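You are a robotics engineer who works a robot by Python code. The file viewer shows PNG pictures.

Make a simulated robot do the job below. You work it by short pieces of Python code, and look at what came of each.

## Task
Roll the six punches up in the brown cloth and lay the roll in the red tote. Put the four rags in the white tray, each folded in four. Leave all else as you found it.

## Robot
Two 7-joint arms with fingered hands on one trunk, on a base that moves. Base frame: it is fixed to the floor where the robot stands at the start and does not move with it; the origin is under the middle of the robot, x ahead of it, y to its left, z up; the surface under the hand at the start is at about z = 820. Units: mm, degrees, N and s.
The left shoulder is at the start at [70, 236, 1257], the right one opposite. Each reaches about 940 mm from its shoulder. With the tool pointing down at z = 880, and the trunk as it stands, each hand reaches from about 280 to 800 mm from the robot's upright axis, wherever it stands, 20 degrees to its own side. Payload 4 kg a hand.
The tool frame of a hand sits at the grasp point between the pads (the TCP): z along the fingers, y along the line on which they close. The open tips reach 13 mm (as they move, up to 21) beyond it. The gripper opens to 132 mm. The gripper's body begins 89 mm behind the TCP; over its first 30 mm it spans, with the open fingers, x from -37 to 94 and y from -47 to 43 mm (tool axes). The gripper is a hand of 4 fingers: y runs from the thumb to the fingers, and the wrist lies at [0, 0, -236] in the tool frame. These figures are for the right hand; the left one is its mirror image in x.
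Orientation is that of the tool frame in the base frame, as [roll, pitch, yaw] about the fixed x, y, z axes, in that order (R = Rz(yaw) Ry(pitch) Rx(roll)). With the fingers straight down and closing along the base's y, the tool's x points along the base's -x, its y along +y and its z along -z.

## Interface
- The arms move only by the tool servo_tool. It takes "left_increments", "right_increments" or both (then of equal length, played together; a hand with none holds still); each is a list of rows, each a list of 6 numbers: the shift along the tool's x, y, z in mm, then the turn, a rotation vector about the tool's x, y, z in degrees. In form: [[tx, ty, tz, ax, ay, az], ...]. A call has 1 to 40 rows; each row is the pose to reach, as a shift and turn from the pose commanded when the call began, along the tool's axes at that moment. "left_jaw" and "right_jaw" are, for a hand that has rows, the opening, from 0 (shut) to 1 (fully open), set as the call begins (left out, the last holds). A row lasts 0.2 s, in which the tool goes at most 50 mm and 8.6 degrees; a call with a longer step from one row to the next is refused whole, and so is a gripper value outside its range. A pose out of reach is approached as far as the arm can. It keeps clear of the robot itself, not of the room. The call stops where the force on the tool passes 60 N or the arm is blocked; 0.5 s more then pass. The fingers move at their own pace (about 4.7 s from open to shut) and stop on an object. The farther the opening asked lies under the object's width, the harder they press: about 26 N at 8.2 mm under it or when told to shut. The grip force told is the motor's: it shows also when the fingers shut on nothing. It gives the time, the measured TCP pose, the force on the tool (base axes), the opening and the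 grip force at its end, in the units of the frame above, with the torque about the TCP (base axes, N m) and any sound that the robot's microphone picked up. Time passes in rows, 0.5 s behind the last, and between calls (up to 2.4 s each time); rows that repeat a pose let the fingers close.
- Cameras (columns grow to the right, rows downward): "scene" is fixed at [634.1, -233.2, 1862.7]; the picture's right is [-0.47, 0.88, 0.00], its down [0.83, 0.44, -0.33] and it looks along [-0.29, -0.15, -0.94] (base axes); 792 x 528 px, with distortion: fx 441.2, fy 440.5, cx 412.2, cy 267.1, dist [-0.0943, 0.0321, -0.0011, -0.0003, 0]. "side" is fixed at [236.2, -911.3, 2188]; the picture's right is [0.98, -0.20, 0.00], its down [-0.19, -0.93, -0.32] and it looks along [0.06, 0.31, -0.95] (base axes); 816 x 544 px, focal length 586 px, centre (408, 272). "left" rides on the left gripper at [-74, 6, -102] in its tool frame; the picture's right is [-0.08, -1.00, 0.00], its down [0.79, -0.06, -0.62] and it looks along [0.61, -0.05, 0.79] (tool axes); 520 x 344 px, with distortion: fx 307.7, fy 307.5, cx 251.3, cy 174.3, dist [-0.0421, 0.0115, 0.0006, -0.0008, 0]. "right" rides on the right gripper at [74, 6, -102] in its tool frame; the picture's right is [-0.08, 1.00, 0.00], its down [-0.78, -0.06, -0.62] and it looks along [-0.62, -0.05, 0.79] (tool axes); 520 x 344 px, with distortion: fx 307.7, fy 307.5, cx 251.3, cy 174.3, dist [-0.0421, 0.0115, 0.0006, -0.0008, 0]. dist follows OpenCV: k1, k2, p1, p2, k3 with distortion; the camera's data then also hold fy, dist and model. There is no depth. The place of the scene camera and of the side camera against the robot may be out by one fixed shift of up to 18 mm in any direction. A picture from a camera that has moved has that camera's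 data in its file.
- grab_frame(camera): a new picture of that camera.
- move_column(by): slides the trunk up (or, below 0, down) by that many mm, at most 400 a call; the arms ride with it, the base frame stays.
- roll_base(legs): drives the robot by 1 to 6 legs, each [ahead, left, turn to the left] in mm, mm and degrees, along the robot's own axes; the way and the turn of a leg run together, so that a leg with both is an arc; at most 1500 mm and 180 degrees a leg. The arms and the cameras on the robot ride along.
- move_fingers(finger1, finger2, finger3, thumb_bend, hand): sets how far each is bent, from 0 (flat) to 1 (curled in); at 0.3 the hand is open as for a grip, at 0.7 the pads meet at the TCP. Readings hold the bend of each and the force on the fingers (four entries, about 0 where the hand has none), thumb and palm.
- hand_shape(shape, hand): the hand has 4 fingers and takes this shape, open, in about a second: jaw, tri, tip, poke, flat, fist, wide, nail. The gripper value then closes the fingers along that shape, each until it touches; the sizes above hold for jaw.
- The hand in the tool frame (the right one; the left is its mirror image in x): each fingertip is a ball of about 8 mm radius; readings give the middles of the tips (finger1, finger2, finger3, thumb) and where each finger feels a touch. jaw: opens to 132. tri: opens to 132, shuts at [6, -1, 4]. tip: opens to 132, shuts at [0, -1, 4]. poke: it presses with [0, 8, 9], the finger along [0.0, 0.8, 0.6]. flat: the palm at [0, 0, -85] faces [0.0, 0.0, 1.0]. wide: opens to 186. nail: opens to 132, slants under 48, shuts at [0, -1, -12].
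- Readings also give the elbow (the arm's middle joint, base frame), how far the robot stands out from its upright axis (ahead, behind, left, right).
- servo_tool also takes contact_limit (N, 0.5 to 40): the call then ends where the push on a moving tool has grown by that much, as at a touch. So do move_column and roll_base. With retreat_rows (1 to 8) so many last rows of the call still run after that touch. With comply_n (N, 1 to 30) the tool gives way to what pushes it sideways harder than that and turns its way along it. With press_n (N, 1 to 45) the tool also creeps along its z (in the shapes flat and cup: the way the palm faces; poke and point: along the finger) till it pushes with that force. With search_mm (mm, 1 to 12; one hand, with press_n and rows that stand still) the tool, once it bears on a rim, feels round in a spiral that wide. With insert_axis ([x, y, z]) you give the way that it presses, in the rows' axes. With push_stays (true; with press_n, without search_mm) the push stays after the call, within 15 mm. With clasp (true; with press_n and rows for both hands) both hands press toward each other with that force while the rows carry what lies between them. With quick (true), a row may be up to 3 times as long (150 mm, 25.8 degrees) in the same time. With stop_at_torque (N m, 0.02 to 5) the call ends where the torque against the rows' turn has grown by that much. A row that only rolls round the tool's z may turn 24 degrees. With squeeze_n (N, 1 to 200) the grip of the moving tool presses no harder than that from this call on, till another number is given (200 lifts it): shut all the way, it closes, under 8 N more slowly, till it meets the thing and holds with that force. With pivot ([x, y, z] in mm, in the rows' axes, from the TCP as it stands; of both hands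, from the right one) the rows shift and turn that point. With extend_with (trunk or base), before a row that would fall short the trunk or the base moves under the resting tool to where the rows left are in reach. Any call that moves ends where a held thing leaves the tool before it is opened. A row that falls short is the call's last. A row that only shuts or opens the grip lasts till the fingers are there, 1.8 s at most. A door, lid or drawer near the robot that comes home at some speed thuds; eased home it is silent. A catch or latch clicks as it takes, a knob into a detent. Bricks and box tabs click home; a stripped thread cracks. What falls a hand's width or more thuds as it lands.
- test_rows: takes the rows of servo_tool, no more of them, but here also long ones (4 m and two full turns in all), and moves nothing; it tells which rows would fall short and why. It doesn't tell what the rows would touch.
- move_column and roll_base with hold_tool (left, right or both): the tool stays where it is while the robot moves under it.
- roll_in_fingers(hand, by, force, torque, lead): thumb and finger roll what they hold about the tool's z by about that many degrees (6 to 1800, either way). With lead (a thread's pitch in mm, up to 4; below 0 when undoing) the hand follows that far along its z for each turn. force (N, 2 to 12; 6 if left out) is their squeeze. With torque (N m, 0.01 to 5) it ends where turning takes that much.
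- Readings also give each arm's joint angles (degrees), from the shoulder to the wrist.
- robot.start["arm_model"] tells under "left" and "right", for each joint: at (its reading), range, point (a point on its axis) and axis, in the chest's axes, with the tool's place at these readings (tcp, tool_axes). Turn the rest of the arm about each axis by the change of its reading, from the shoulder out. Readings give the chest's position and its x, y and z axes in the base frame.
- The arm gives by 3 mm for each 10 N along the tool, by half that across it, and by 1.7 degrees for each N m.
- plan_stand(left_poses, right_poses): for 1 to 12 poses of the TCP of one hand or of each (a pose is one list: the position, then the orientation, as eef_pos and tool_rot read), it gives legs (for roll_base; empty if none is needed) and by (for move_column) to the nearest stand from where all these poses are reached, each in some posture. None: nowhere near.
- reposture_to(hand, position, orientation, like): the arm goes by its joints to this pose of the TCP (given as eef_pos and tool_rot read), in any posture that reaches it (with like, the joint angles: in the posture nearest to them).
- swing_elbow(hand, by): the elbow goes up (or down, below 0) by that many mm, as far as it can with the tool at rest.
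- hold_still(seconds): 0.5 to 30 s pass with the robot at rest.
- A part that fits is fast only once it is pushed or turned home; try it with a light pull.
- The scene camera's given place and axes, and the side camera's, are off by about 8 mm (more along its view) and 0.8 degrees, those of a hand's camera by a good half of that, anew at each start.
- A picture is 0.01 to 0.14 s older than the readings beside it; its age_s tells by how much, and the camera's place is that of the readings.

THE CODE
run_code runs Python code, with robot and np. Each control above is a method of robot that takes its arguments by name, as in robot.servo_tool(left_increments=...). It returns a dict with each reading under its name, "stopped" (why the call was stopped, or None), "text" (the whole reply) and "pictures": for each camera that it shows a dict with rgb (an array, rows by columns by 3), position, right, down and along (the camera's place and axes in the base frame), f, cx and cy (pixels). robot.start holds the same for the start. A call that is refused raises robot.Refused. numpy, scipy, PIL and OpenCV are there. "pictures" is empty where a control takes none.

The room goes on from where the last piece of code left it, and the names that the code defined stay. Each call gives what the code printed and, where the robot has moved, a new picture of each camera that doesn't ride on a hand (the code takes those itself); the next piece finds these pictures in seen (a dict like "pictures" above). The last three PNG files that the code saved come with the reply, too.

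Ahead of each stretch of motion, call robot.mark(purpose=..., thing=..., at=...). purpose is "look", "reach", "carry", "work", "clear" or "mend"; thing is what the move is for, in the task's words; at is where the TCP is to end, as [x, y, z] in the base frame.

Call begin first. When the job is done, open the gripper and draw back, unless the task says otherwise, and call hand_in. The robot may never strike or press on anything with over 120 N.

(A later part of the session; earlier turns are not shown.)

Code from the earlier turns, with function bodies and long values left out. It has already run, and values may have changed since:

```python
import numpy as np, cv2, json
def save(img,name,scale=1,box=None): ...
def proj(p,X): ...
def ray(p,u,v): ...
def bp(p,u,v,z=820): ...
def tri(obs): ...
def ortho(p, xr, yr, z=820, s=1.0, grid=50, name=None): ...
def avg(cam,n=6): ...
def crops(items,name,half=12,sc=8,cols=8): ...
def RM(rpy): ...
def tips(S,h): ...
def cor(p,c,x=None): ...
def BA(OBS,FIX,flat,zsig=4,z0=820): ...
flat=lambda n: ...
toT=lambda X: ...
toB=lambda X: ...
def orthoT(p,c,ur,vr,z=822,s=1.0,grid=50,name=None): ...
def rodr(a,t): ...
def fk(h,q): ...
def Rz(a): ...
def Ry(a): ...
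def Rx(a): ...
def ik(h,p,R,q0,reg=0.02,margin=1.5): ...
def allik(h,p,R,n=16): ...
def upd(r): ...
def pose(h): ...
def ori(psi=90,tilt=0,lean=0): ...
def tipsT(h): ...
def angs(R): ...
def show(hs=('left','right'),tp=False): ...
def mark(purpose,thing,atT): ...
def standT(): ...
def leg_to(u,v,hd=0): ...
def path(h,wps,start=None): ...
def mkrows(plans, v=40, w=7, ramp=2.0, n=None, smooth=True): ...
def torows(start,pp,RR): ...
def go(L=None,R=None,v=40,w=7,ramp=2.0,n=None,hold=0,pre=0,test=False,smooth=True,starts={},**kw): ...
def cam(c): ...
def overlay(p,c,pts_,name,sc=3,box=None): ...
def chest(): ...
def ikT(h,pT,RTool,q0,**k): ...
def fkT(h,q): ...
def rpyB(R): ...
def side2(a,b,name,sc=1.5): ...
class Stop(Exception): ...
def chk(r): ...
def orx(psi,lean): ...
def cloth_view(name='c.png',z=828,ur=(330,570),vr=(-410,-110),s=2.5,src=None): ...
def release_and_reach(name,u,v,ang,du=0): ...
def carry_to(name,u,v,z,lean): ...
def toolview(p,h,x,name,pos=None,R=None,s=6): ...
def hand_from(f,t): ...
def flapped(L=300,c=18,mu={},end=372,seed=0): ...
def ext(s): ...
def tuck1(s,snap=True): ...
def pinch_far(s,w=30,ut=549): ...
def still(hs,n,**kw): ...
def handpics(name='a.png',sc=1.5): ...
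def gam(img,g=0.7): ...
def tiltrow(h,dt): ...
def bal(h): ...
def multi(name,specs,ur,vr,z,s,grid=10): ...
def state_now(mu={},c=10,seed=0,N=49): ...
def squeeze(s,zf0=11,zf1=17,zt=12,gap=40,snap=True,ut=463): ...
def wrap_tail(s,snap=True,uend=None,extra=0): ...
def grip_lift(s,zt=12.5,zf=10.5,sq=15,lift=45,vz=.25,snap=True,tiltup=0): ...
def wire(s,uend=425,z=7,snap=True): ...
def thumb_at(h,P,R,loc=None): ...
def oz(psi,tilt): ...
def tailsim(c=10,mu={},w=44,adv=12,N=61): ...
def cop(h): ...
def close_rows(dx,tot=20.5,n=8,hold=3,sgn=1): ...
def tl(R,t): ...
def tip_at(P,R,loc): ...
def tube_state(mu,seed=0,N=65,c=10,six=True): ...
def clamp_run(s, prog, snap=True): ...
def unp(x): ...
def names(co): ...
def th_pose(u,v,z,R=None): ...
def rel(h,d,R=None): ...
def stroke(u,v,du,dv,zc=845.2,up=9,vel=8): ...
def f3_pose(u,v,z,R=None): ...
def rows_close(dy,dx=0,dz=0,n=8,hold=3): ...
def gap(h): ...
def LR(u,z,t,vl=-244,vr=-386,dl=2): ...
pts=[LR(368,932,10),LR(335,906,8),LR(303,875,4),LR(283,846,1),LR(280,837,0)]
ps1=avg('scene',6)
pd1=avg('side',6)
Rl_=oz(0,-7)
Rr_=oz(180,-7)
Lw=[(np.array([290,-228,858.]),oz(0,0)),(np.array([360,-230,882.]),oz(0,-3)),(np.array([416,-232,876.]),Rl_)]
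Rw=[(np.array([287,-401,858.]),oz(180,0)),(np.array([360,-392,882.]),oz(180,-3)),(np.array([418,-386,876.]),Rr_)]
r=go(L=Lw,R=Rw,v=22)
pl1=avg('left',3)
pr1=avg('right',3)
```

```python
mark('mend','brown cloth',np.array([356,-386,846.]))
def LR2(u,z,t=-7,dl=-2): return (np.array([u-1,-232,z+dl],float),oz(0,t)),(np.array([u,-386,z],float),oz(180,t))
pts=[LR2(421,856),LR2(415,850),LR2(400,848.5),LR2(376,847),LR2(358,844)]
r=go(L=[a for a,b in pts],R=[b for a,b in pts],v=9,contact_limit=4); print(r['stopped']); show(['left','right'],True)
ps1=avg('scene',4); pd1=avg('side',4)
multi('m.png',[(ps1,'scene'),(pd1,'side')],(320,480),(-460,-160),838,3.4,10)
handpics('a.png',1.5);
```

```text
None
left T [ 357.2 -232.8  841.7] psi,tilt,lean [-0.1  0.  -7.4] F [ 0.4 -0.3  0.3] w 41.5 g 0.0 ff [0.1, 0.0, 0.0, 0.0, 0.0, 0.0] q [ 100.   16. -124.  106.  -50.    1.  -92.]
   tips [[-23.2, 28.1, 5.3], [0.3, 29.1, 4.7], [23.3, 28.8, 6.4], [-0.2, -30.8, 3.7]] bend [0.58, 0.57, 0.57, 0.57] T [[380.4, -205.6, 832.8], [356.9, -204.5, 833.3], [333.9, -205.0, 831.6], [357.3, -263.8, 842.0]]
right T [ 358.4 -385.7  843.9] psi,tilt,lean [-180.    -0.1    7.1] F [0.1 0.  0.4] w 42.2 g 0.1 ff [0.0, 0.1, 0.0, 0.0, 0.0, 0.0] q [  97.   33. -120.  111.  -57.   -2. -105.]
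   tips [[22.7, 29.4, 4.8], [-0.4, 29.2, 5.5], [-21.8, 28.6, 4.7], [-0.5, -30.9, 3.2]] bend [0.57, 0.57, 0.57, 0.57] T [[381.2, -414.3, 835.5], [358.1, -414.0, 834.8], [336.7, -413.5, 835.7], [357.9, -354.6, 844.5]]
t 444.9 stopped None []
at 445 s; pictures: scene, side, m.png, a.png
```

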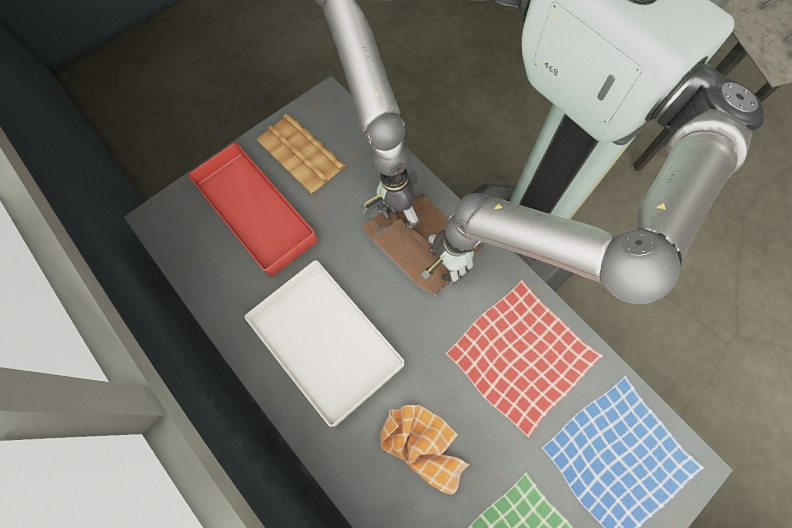

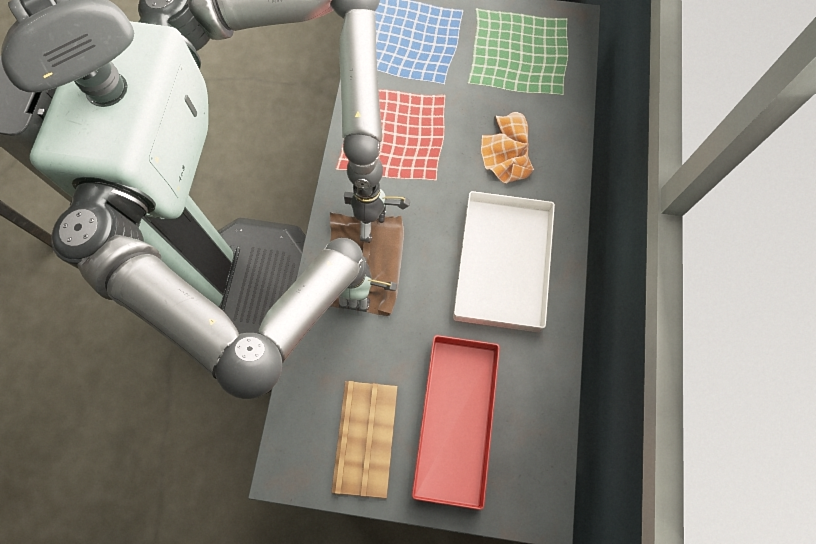

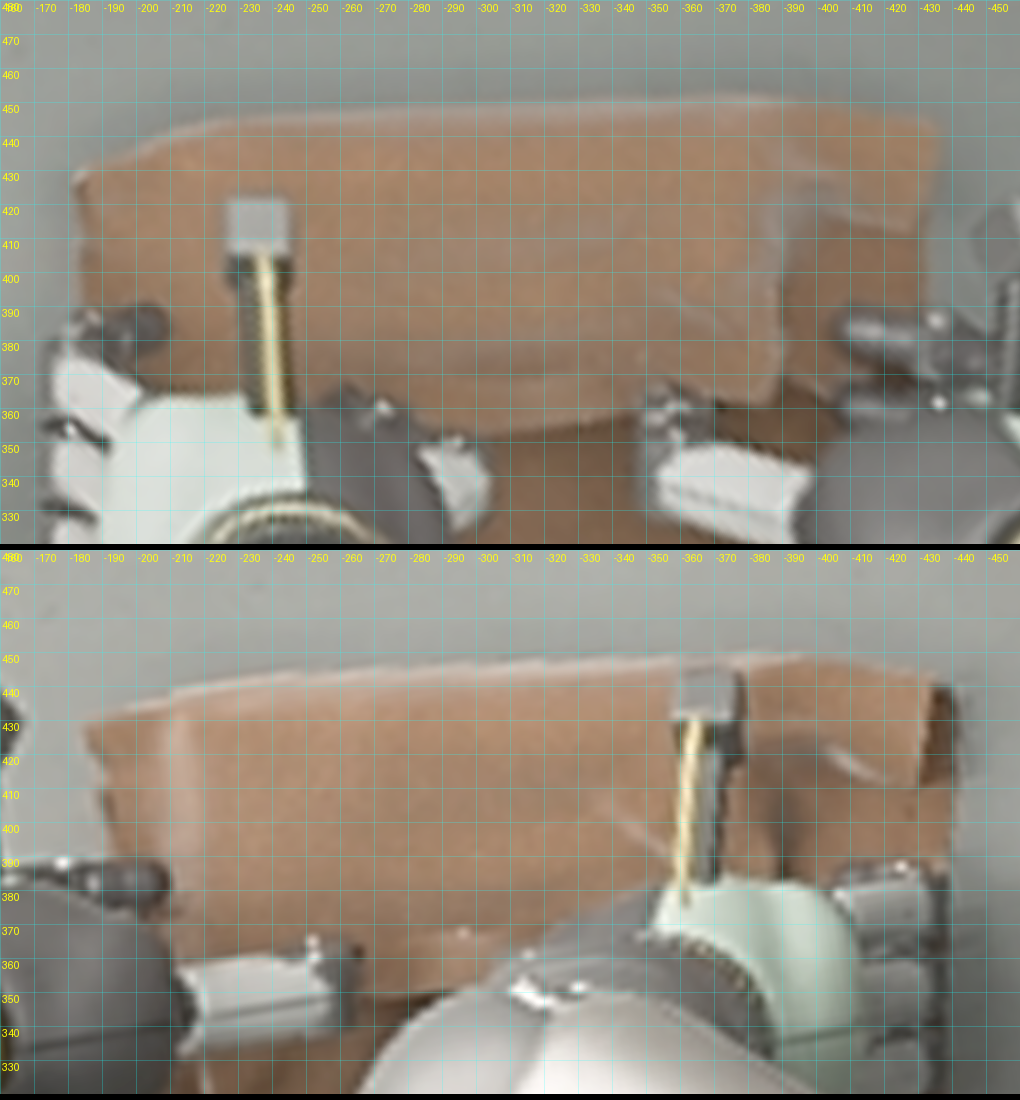

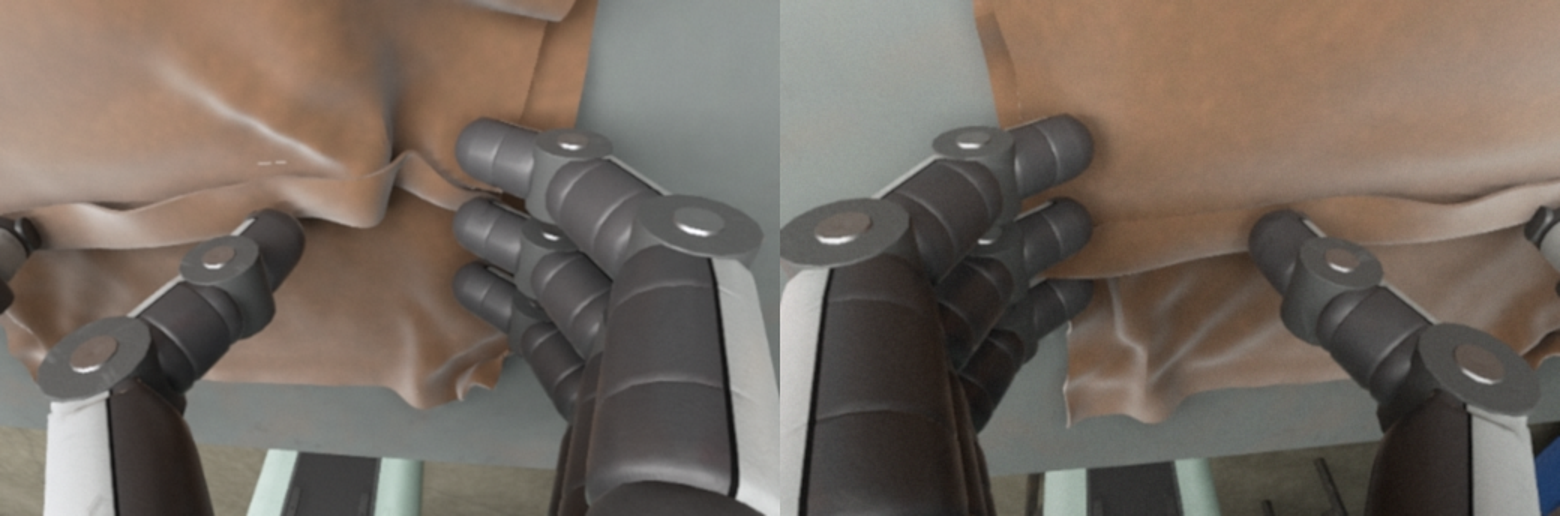

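```python
Rs=oz(90,-25); FMo=np.array([0,48,5.6])
def fm_pose(u,v,z): return (tip_at(np.array([u,v,z],float),Rs,FMo),Rs)
Ra=oz(0,-25); FL=np.array([0,29,5.0])
def lf_pose(u,v,z): return (tip_at(np.array([u,v,z],float),Ra,FL),Ra)
mark('mend','punches',fm_pose(328,-322,848)[0])
Lw=[(np.array([350,-231,862.]),oz(0,-8)),(np.array([315,-228,872.]),oz(0,-18)),lf_pose(290,-212,846)]
Rw=[(np.array([352,-388,868.]),oz(178,-7)),(np.array([352,-372,888.]),oz(135,-12)),fm_pose(328,-322,848)]
t=go(L=Lw,R=Rw,v=20,w=8,test=True); print(t['text'][:200])
r=go(L=Lw,R=Rw,v=20,w=8,right_jaw=0.6); chk(r); show(['left','right'],True)
pl1=avg('left',3); pr1=avg('right',3)
multi('m.png',[(pl1,'left'),(pr1,'right')],(240,400),(-450,-170),826,3.4,10)
handpics('a.png',1.5);
```

```text
15 rows: every row is in reach
left fingertips at the last pose, as now bent (base frame): [[223.0, -306.0, 846.0], [201.0, -297.0, 846.0], [180.0, -290.0, 845.0], [183.0, -348.0, 872.0]]
right fingertips at the last pose, as now bent (base frame): [[208.0, -441.0, 857.0], [216.0, -420.0, 857.0], [224.0, -398.0, 857.0], [266.0, -438.0, 884.0]]
every row is in reach
left fingertips at the last pose, as now bent (base frame): [[223.0, -306.0, 846.0], [201.0, -297.0, 846.0], [180.0, -290.0, 845.0], [183.0, -348.0, 872.0]]
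right fingertips at t
left T [ 290.1 -235.4  863. ] psi,tilt,lean [  0.2  -0.1 -24.7] F [-0.1 -0.   0.2] w 41.5 g 0.0 ff [0.1, 0.1, 0.0, 0.0, 0.1, 0.1] q [  98.   33. -123.  124.  -37.   -8.  -97.]
   tips [[-23.2, 28.1, 5.3], [0.3, 29.1, 4.7], [23.3, 28.8, 6.4], [-0.2, -30.8, 3.7]] bend [0.58, 0.57, 0.57, 0.57] T [[313.2, -212.0, 846.4], [289.7, -210.9, 846.6], [266.7, -211.9, 845.2], [290.4, -264.9, 872.5]]
right T [ 369.3 -321.6  873.6] psi,tilt,lean [ 89.8 -24.9  -0.1] F [-0.   0.3 -0.4] w 77.5 g 0.1 ff [0.0, 0.0, 0.0, 0.1, 0.0, 0.0] q [  97.   16. -117.  121.  -71.  -31.   13.]
   tips [[23.4, 47.2, 5.1], [0.3, 46.6, 5.2], [-22.3, 47.4, 4.6], [0.3, -48.3, 4.3]] bend [0.46, 0.46, 0.46, 0.47] T [[328.5, -344.9, 849.1], [329.2, -321.8, 849.3], [328.3, -299.2, 849.5], [414.9, -322.1, 890.0]]
t 448.3 stopped None []
at 448 s; pictures: scene, side, m.png, a.png
```

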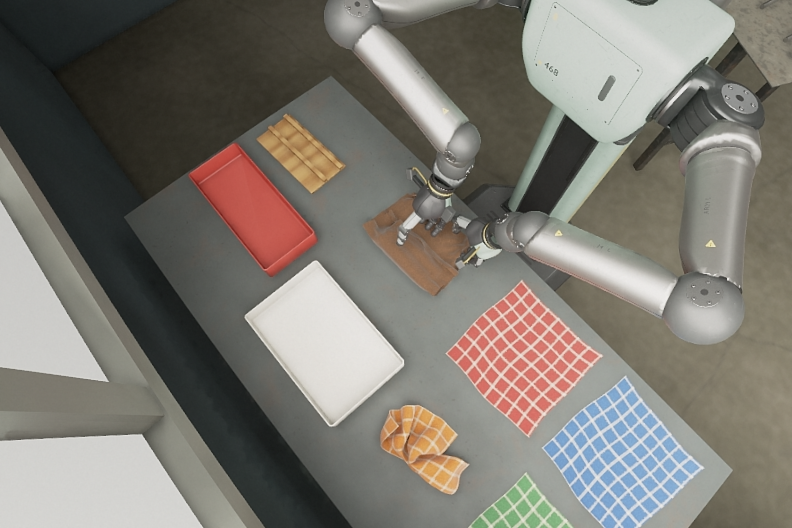

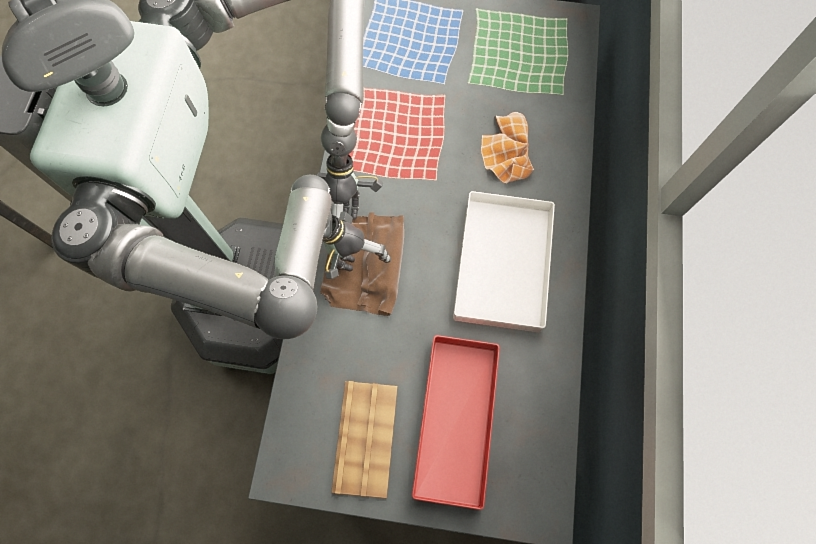

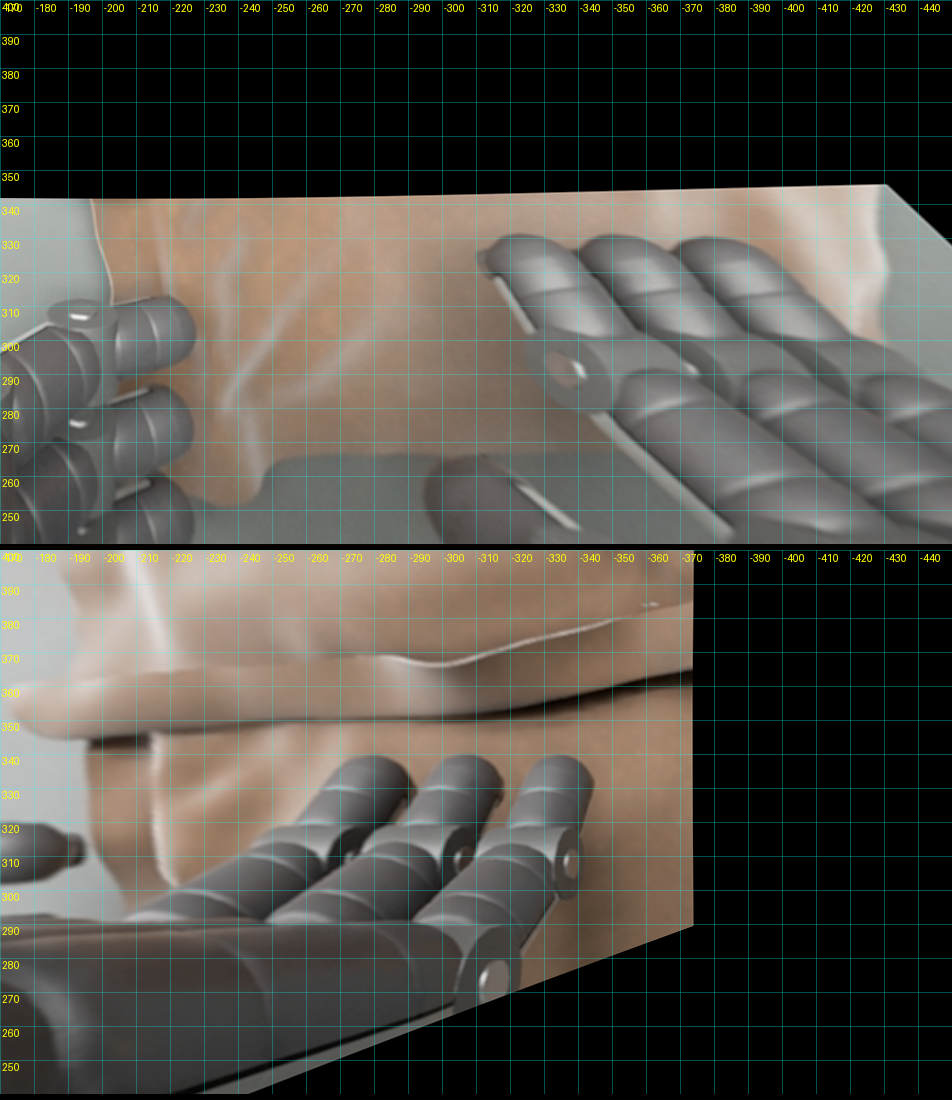

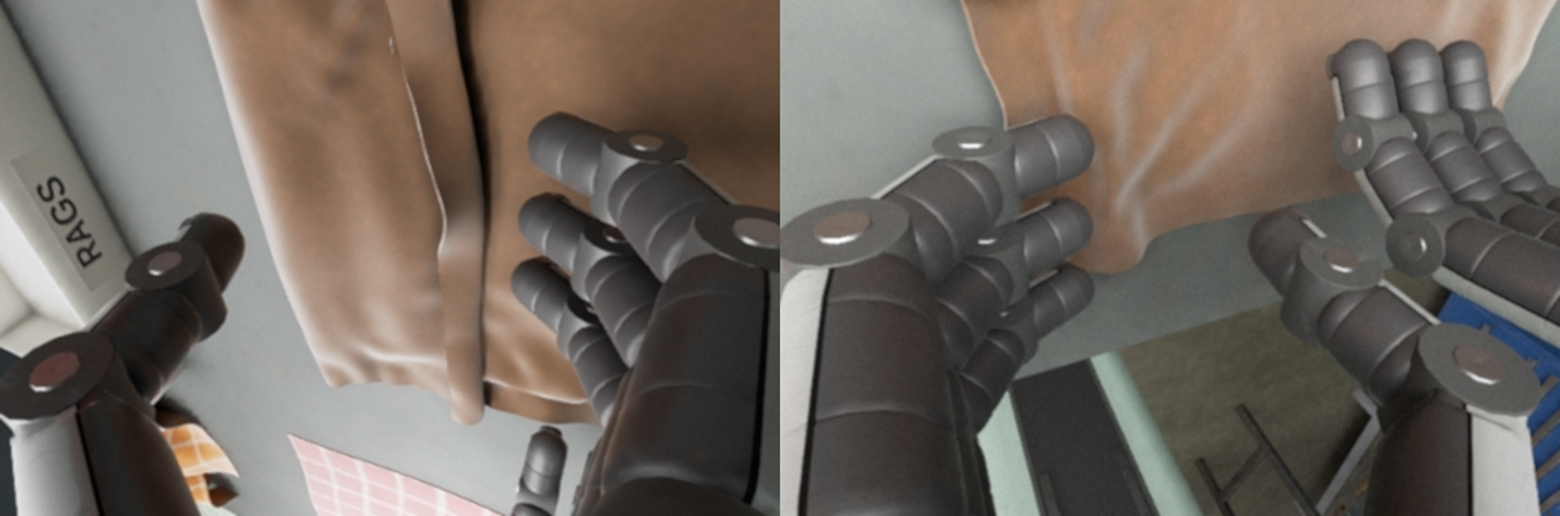

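```python
mark('mend','punches',fm_pose(384,-322,832)[0])
r=go(L=[lf_pose(289,-215,829)],R=[fm_pose(333,-322,834)],n=3); chk(r)
r=still(['left'],3,press_n=6); chk(r); show(['left'],True)
r=go(R=[fm_pose(345,-322,832.3),fm_pose(384,-322,832.3)],v=6,contact_limit=7); print(r['stopped']); show(['left','right'],True)
ps1=avg('scene',4); pd1=avg('side',4); pr1=avg('right',3)
multi('m.png',[(ps1,'scene'),(pd1,'side'),(pr1,'right')],(340,490),(-460,-160),836,3.2,10)
handpics('a.png',1.5);
```

```text
left T [ 289.1 -240.8  843.9] psi,tilt,lean [  0.1  -0.4 -25. ] F [-0.4  0.3  4.4] w 41.8 g 0.0 ff [0.0, 0.1, 0.0, 0.0, 0.1, 0.0] q [  95.   32. -124.  122.  -35.  -10.  -99.]
   tips [[-23.3, 29.5, 5.0], [-0.3, 28.5, 4.9], [23.3, 27.9, 5.1], [-0.2, -30.8, 3.7]] bend [0.58, 0.58, 0.58, 0.57] T [[312.4, -216.1, 827.0], [289.4, -217.1, 827.4], [265.8, -217.8, 827.4], [289.3, -270.3, 853.6]]
t 450.3 stopped None []
None
left T [ 289.1 -241.5  844.4] psi,tilt,lean [  0.1  -0.3 -25. ] F [ 0.3 -0.4  5.5] w 42.2 g 0.0 ff [0.1, 0.0, 0.1, 0.0, 0.0, 0.0] q [  95.   32. -124.  122.  -35.  -10.  -99.]
   tips [[-23.0, 29.9, 4.6], [0.2, 29.4, 4.8], [23.3, 29.0, 4.6], [-0.2, -30.8, 3.7]] bend [0.57, 0.57, 0.57, 0.57] T [[312.0, -216.2, 827.7], [288.9, -216.8, 827.6], [265.8, -217.2, 827.9], [289.3, -270.9, 854.1]]
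right T [ 424.8 -321.8  858.2] psi,tilt,lean [ 90.  -24.7   0.1] F [-2.6 -0.1  0.4] w 79.9 g 0.1 ff [0.1, 0.0, 0.0, 0.1, 0.0, 0.0] q [  95.   18. -117.  110.  -64.  -29.   -0.]
   tips [[23.4, 47.2, 5.1], [-0.3, 47.8, 4.5], [-22.9, 48.3, 5.2], [0.3, -48.3, 4.3]] bend [0.46, 0.46, 0.45, 0.46] T [[384.1, -345.2, 833.8], [383.3, -321.5, 834.1], [383.1, -298.9, 833.3], [470.5, -322.1, 874.5]]
t 453.2 stopped None []
at 453 s; pictures: scene, side, m.png, a.png
```

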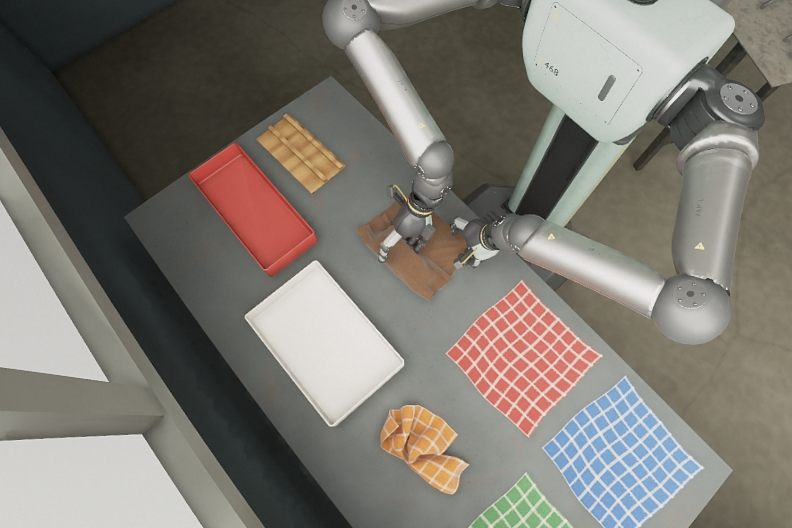

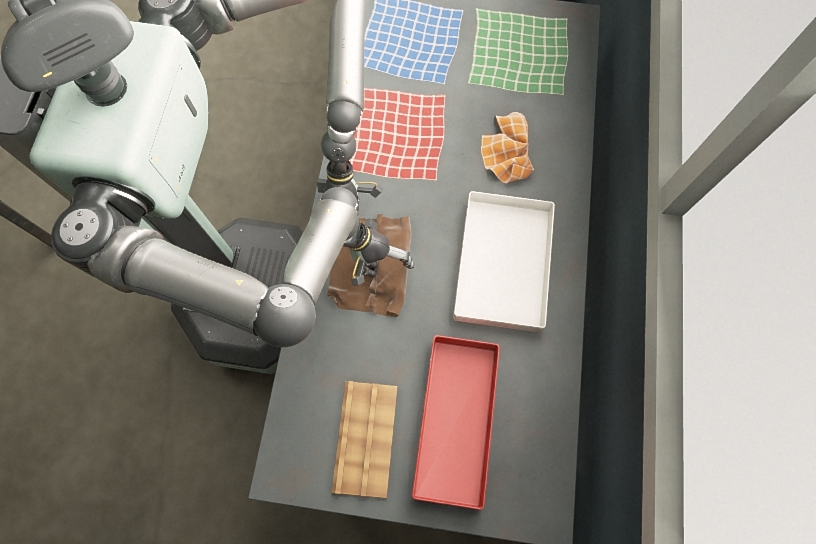

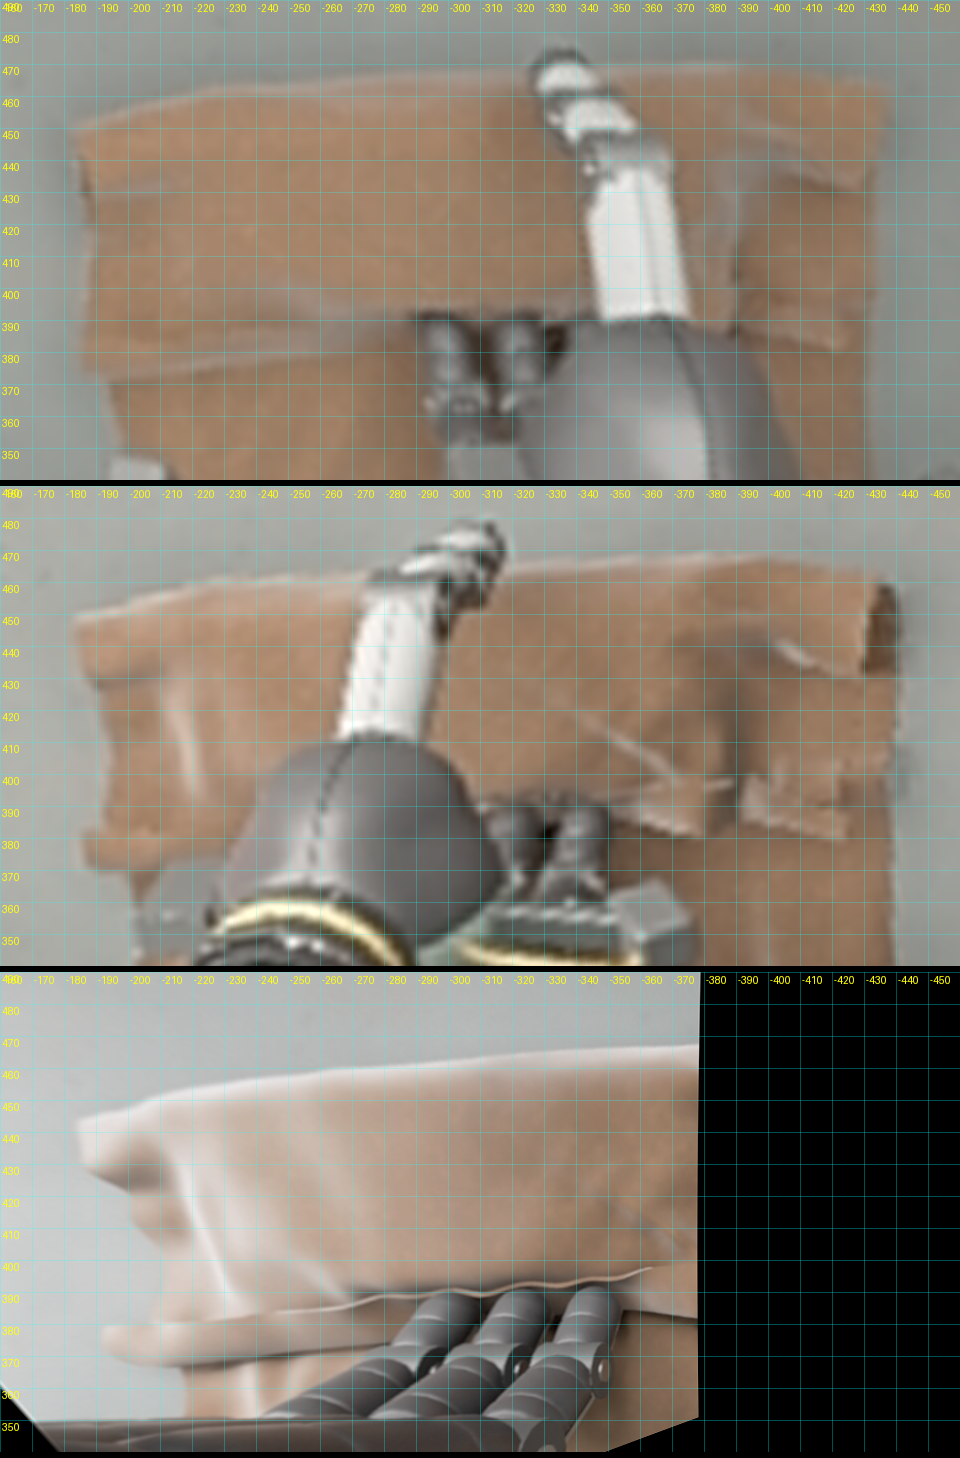

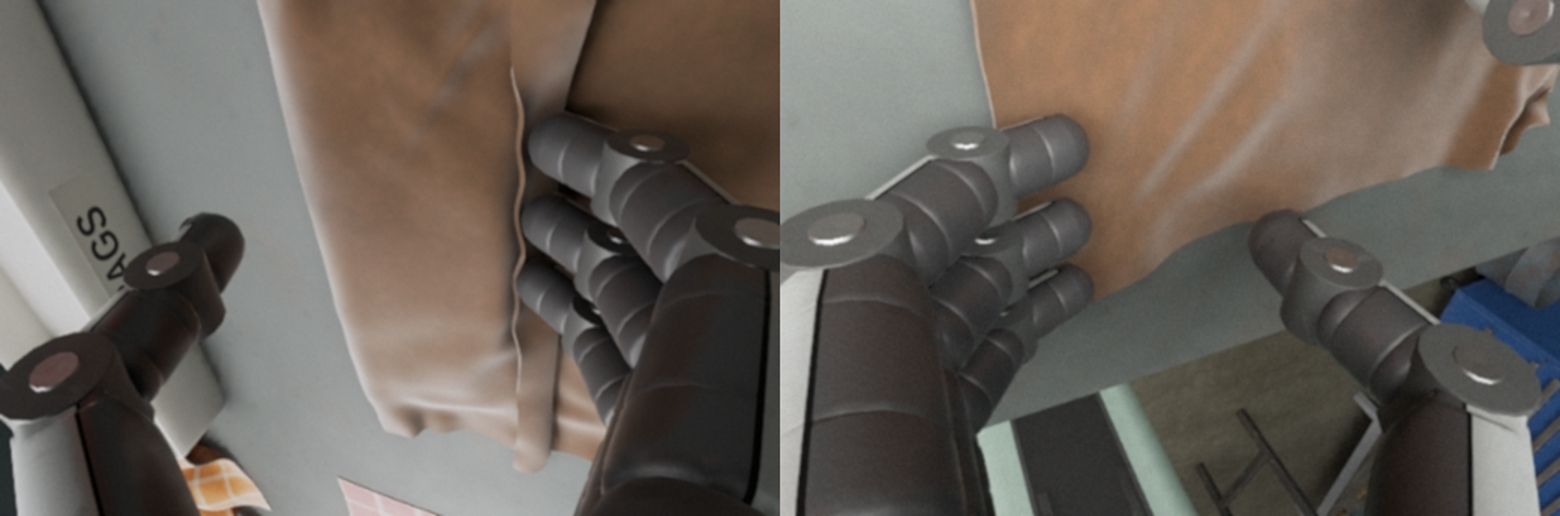

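```python
pl1=avg('left',3)
multi('m.png',[(pl1,'left'),(pd1,'side'),(ps1,'scene')],(240,400),(-460,-160),823,3.0,10)
```

```text
at 453 s; pictures: m.png
```

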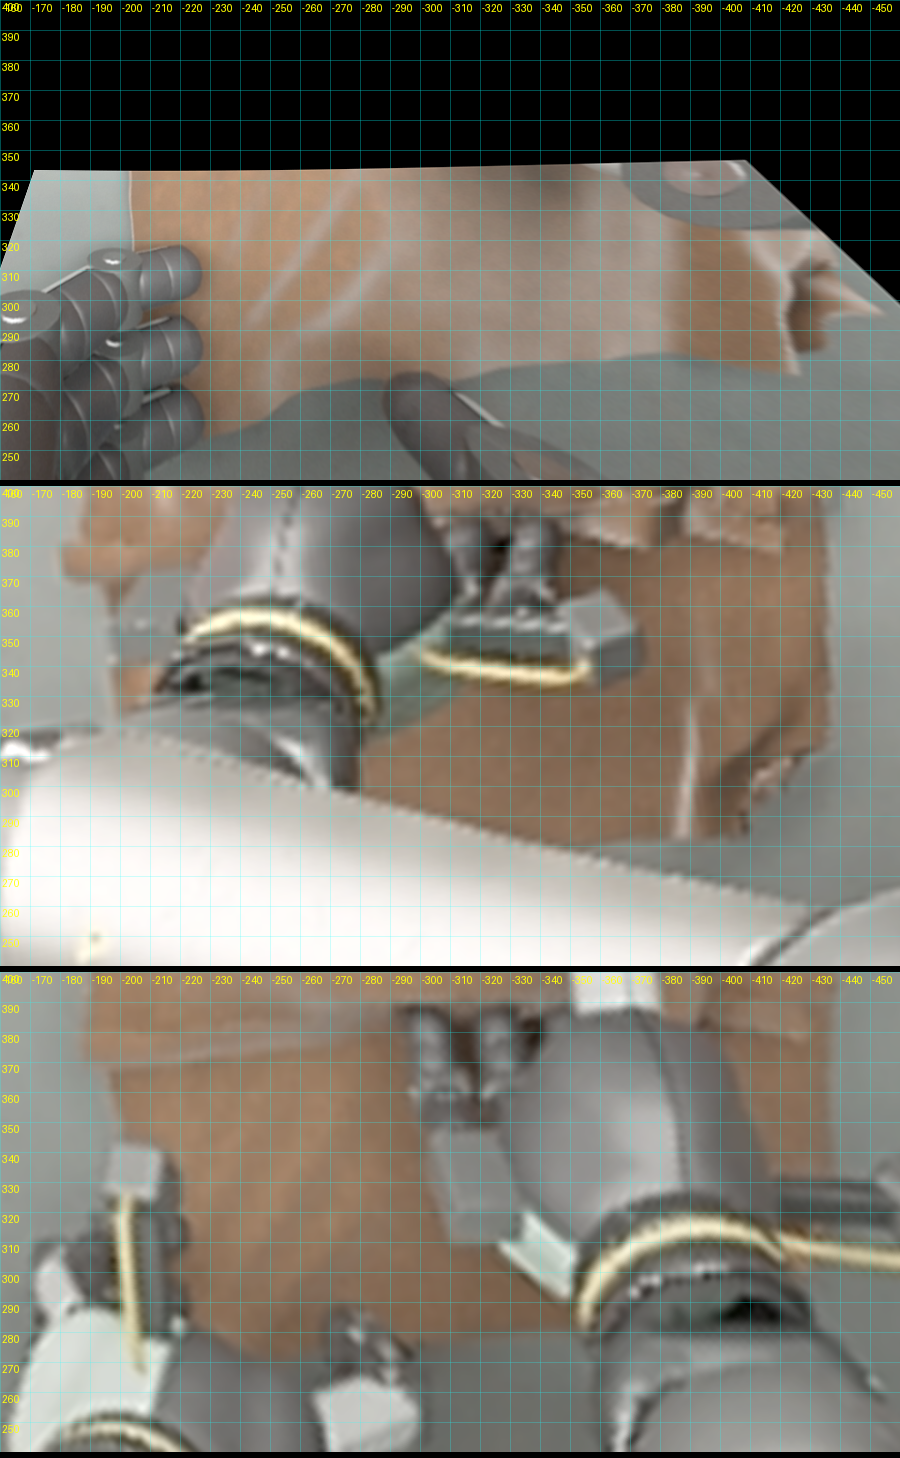

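```python
mark('reach','brown cloth',np.array([296,-383,860.]))
pl,Rl_=pose('left')
Lw=[(pl+np.array([-1,2,12]),Rl_),(np.array([280,-238,862.]),oz(5,-12)),(np.array([275,-242,858.]),oz(11,0))]
Rw=[fm_pose(366,-324,838),(np.array([360,-365,878.]),oz(130,-12)),(np.array([296,-384,860.]),oz(180,0))]
r=go(L=Lw,R=Rw,v=20,w=8,right_jaw=0.32); chk(r); show(['left','right'],True)
pl1=avg('left',3); pr1=avg('right',3); ps1=avg('scene',4)
multi('m.png',[(pl1,'left'),(pr1,'right'),(ps1,'scene')],(230,400),(-460,-170),823,3.0,10)
handpics('a.png',1.5);
```

```text
left T [ 275.4 -242.2  856. ] psi,tilt,lean [11.   0.2 -0. ] F [-0.1 -0.4  0.3] w 42.5 g 0.2 ff [0.1, 0.0, 0.0, 0.1, 0.0, 0.0] q [ 101.    8. -119.  117.  -60.   -2.  -64.]
   tips [[-23.0, 29.9, 4.6], [0.2, 29.4, 4.8], [23.3, 29.0, 4.6], [-0.2, -30.8, 3.7]] bend [0.57, 0.57, 0.57, 0.57] T [[292.3, -208.5, 851.3], [269.6, -213.4, 851.2], [247.0, -218.2, 851.5], [281.5, -272.4, 852.3]]
right T [ 297.2 -385.2  858.5] psi,tilt,lean [-179.7   -0.6   -0.3] F [0.  0.5 0.3] w 41.8 g 0.1 ff [0.0, 0.0, 0.0, 0.1, 0.0, 0.1] q [ 104.   26. -125.  123.  -59.   -5.  -88.]
   tips [[23.2, 28.7, 5.3], [0.1, 28.7, 4.8], [-22.7, 28.8, 4.8], [0.5, -30.8, 4.1]] bend [0.57, 0.57, 0.57, 0.58] T [[320.6, -413.8, 853.6], [297.5, -413.9, 853.9], [274.7, -414.2, 853.6], [297.5, -354.4, 854.2]]
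t 456.6 stopped None []
at 457 s; pictures: scene, side, m.png, a.png
```

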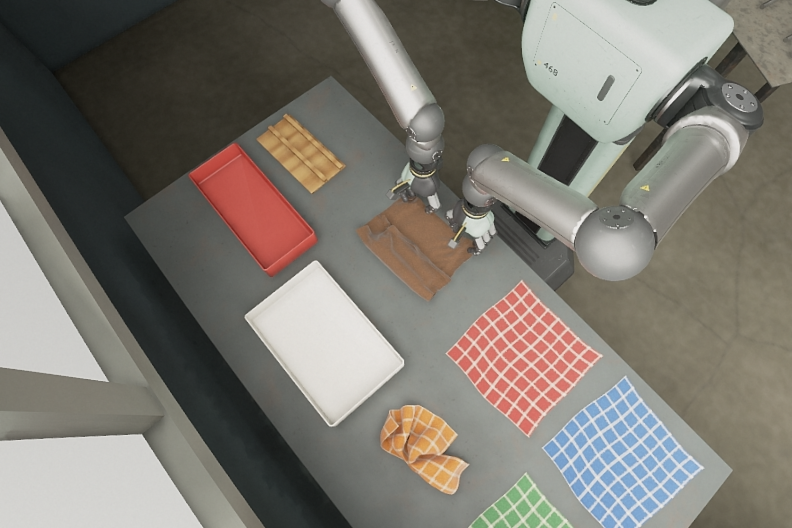

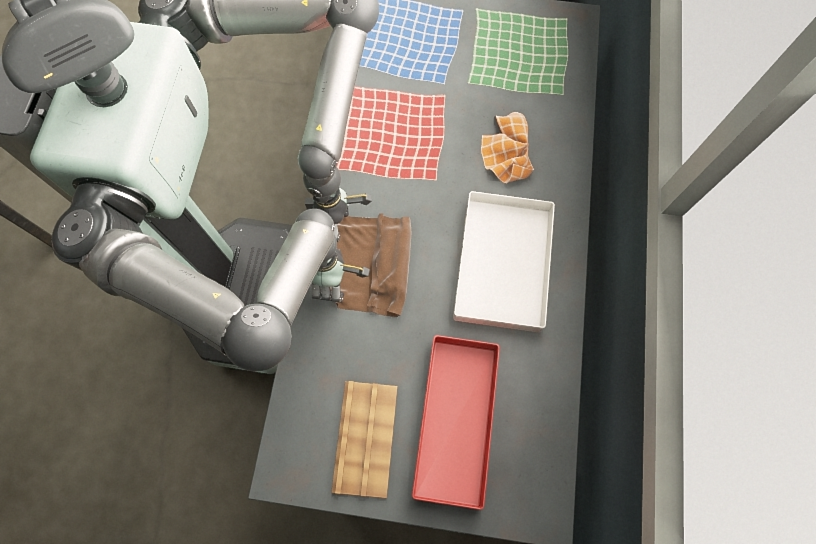

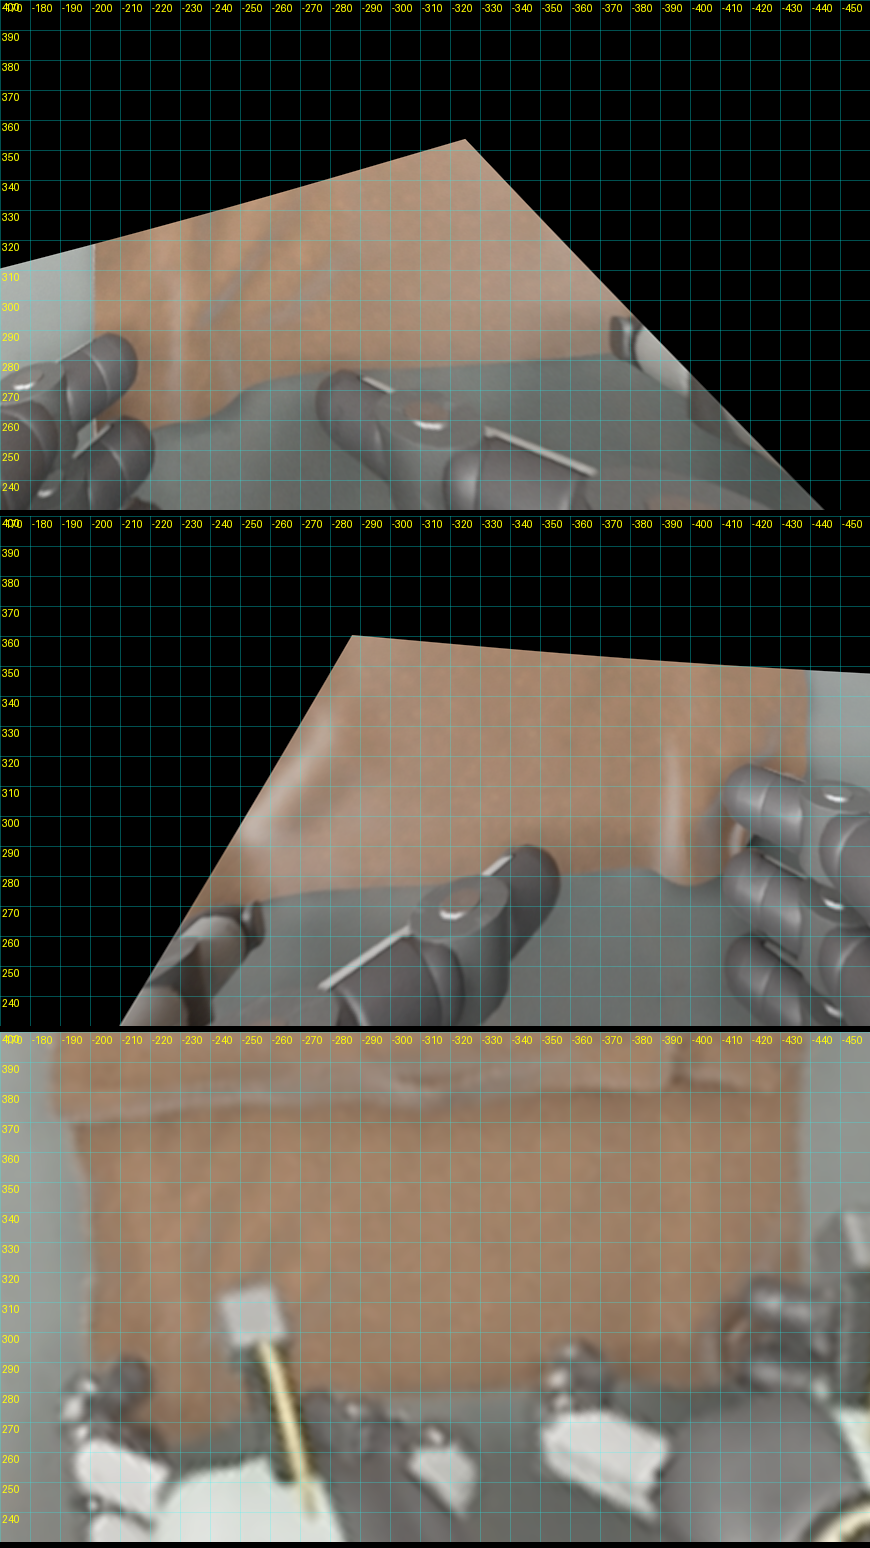

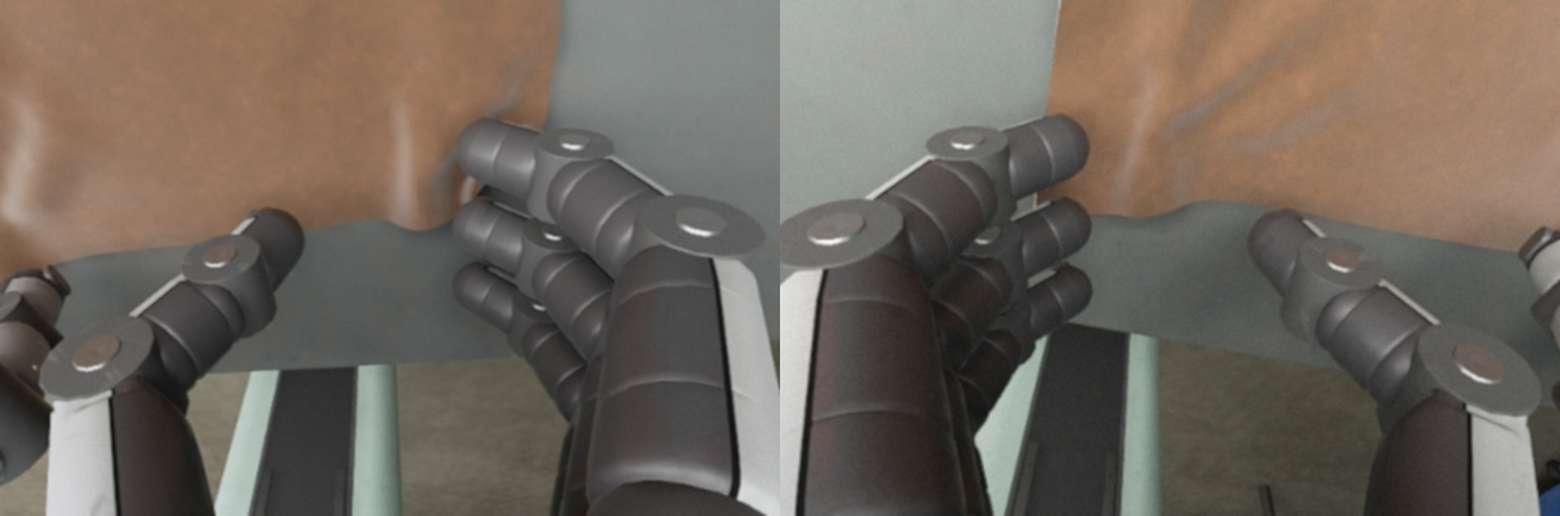

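```python
r=go(L=[(np.array([280.5,-238.5,833.5]),oz(11,0.3))],R=[(np.array([296,-388,835.5]),oz(178,0.6))],n=4); chk(r)
r=still(['left','right'],3,press_n=9); chk(r); print(cop('left'),cop('right'))
mark('work','brown cloth',np.array([478,-386,838.]))
t=robot.test_rows(left_increments=rows_close(-7,0.6),right_increments=rows_close(-7,0.6)); print(t['text'][:80])
r=robot.servo_tool(left_increments=rows_close(-7,0.6),right_increments=rows_close(-7,0.6),left_jaw=0.0,right_jaw=0.0,press_n=9,squeeze_n=9); upd(r); chk(r); show(['left','right'],True)
print(gap('left'),gap('right'))
handpics('a.png',1.5);
```

```text
[-8.7 20.7] [ 3.7 33.2]
every row is in reach
left fingertips at the last pose, as now bent (base frame)
left T [ 281.7 -246.3  832.3] psi,tilt,lean [10.9 -0.3 -0.6] F [ 0.  -1.3  4.3] w 9.5 g 9.5 ff [0.1, 0.0, 0.0, 0.0, 0.0, 0.0] q [  98.    8. -121.  113.  -59.   -5.  -66.]
   tips [[-23.1, -1.3, 3.9], [0.0, 1.4, 4.6], [23.3, -0.2, 3.9], [0.1, -23.2, 2.8]] bend [0.73, 0.73, 0.74, 0.61] T [[304.7, -243.3, 828.5], [281.5, -245.0, 827.7], [258.9, -251.0, 828.3], [286.0, -269.2, 829.8]]
right T [ 296.4 -380.2  834.7] psi,tilt,lean [177.9  -0.    0.3] F [-0.5  0.8  7.7] w 2.0 g 6.6 ff [0.0, 0.0, 0.1, 0.1, 0.0, 0.0] q [ 101.   25. -126.  120.  -57.   -7.  -88.]
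   tips [[22.6, 2.1, 4.4], [0.3, 1.4, 4.1], [-23.0, 1.3, 4.3], [0.1, -18.9, 4.1]] bend [0.73, 0.72, 0.73, 0.65] T [[318.9, -383.1, 830.3], [296.7, -381.6, 830.6], [273.4, -380.6, 830.4], [297.2, -361.3, 830.7]]
t 461.7 stopped None []
24.7 20.3
at 463 s; pictures: scene, side, a.png
```

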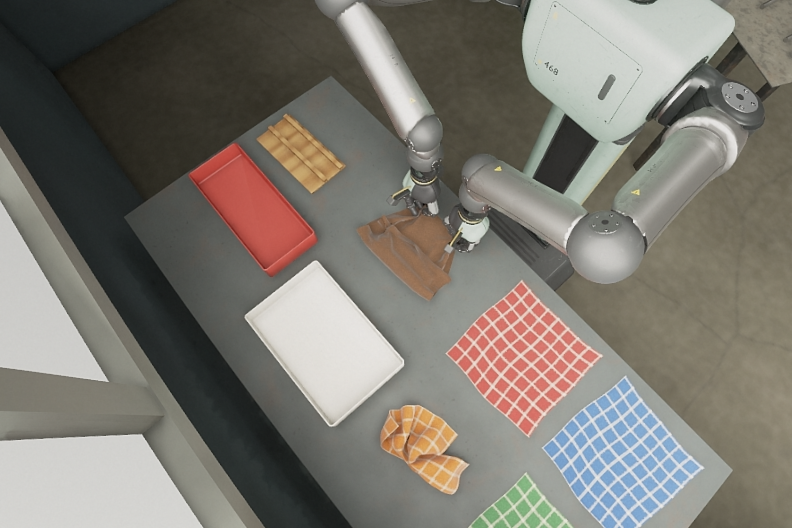

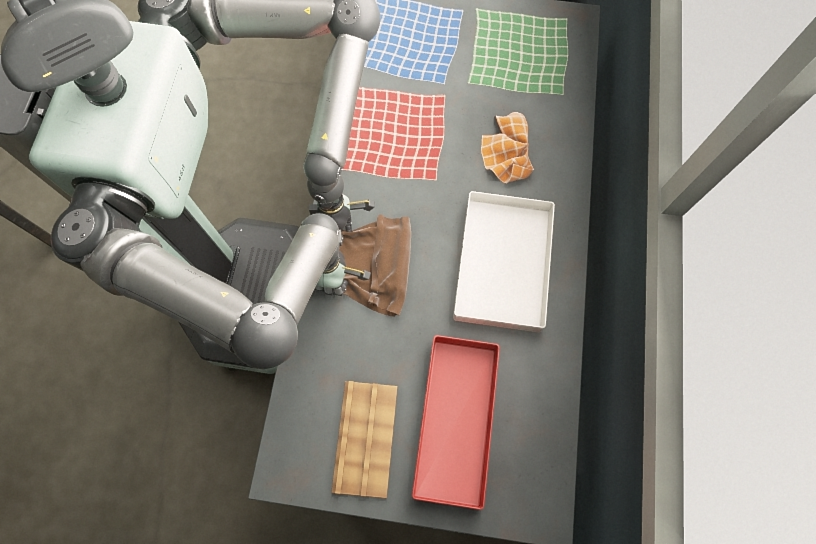

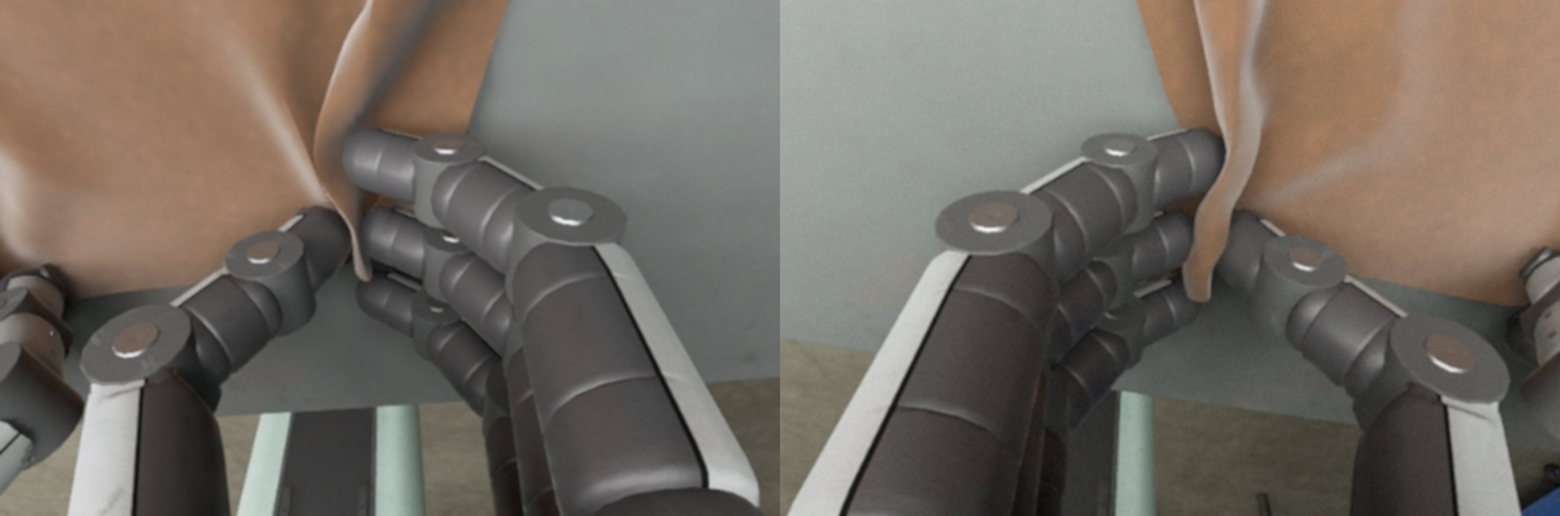

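```python
pl,Rl_=pose('left'); pr_,Rr_=pose('right')
r=go(L=[(pl+np.array([0,-2,2]),Rl_)],R=[(pr_+np.array([0,1,2]),Rr_)],n=3,pre=2,squeeze_n=12,left_jaw=0.0,right_jaw=0.0); chk(r); show(['left','right'],True)
print(gap('left'),gap('right'))
```

```text
left T [ 281.3 -247.3  831.8] psi,tilt,lean [11.  -0.3 -0.6] F [ 0.3 -1.5  2.9] w 3.7 g 12.1 ff [0.1, 0.0, 0.0, 0.0, 0.0, 0.1] q [  98.    7. -121.  113.  -59.   -5.  -66.]
   tips [[-22.7, -6.4, 3.5], [0.0, 0.5, 3.9], [23.2, -5.7, 1.9], [-0.1, -16.5, 2.2]] bend [0.76, 0.73, 0.76, 0.64] T [[304.8, -249.3, 828.4], [281.2, -246.9, 827.9], [259.6, -257.4, 829.9], [284.6, -263.5, 829.8]]
right T [ 296.4 -378.9  834.4] psi,tilt,lean [177.9  -0.    0.4] F [0.  1.9 3. ] w 1.0 g 11.9 ff [0.0, 0.0, 0.1, 0.0, 0.0, 0.0] q [ 101.   25. -126.  120.  -57.   -7.  -88.]
   tips [[23.0, -3.8, 3.2], [-1.0, 3.9, 5.0], [-23.0, -5.6, 1.8], [0.0, -13.9, 2.6]] bend [0.75, 0.72, 0.76, 0.66] T [[319.5, -375.9, 831.2], [295.2, -382.7, 829.4], [273.6, -372.5, 832.6], [296.9, -365.0, 831.9]]
t 467.0 stopped None []
17.1 18.0
at 467 s; pictures: scene, side
```

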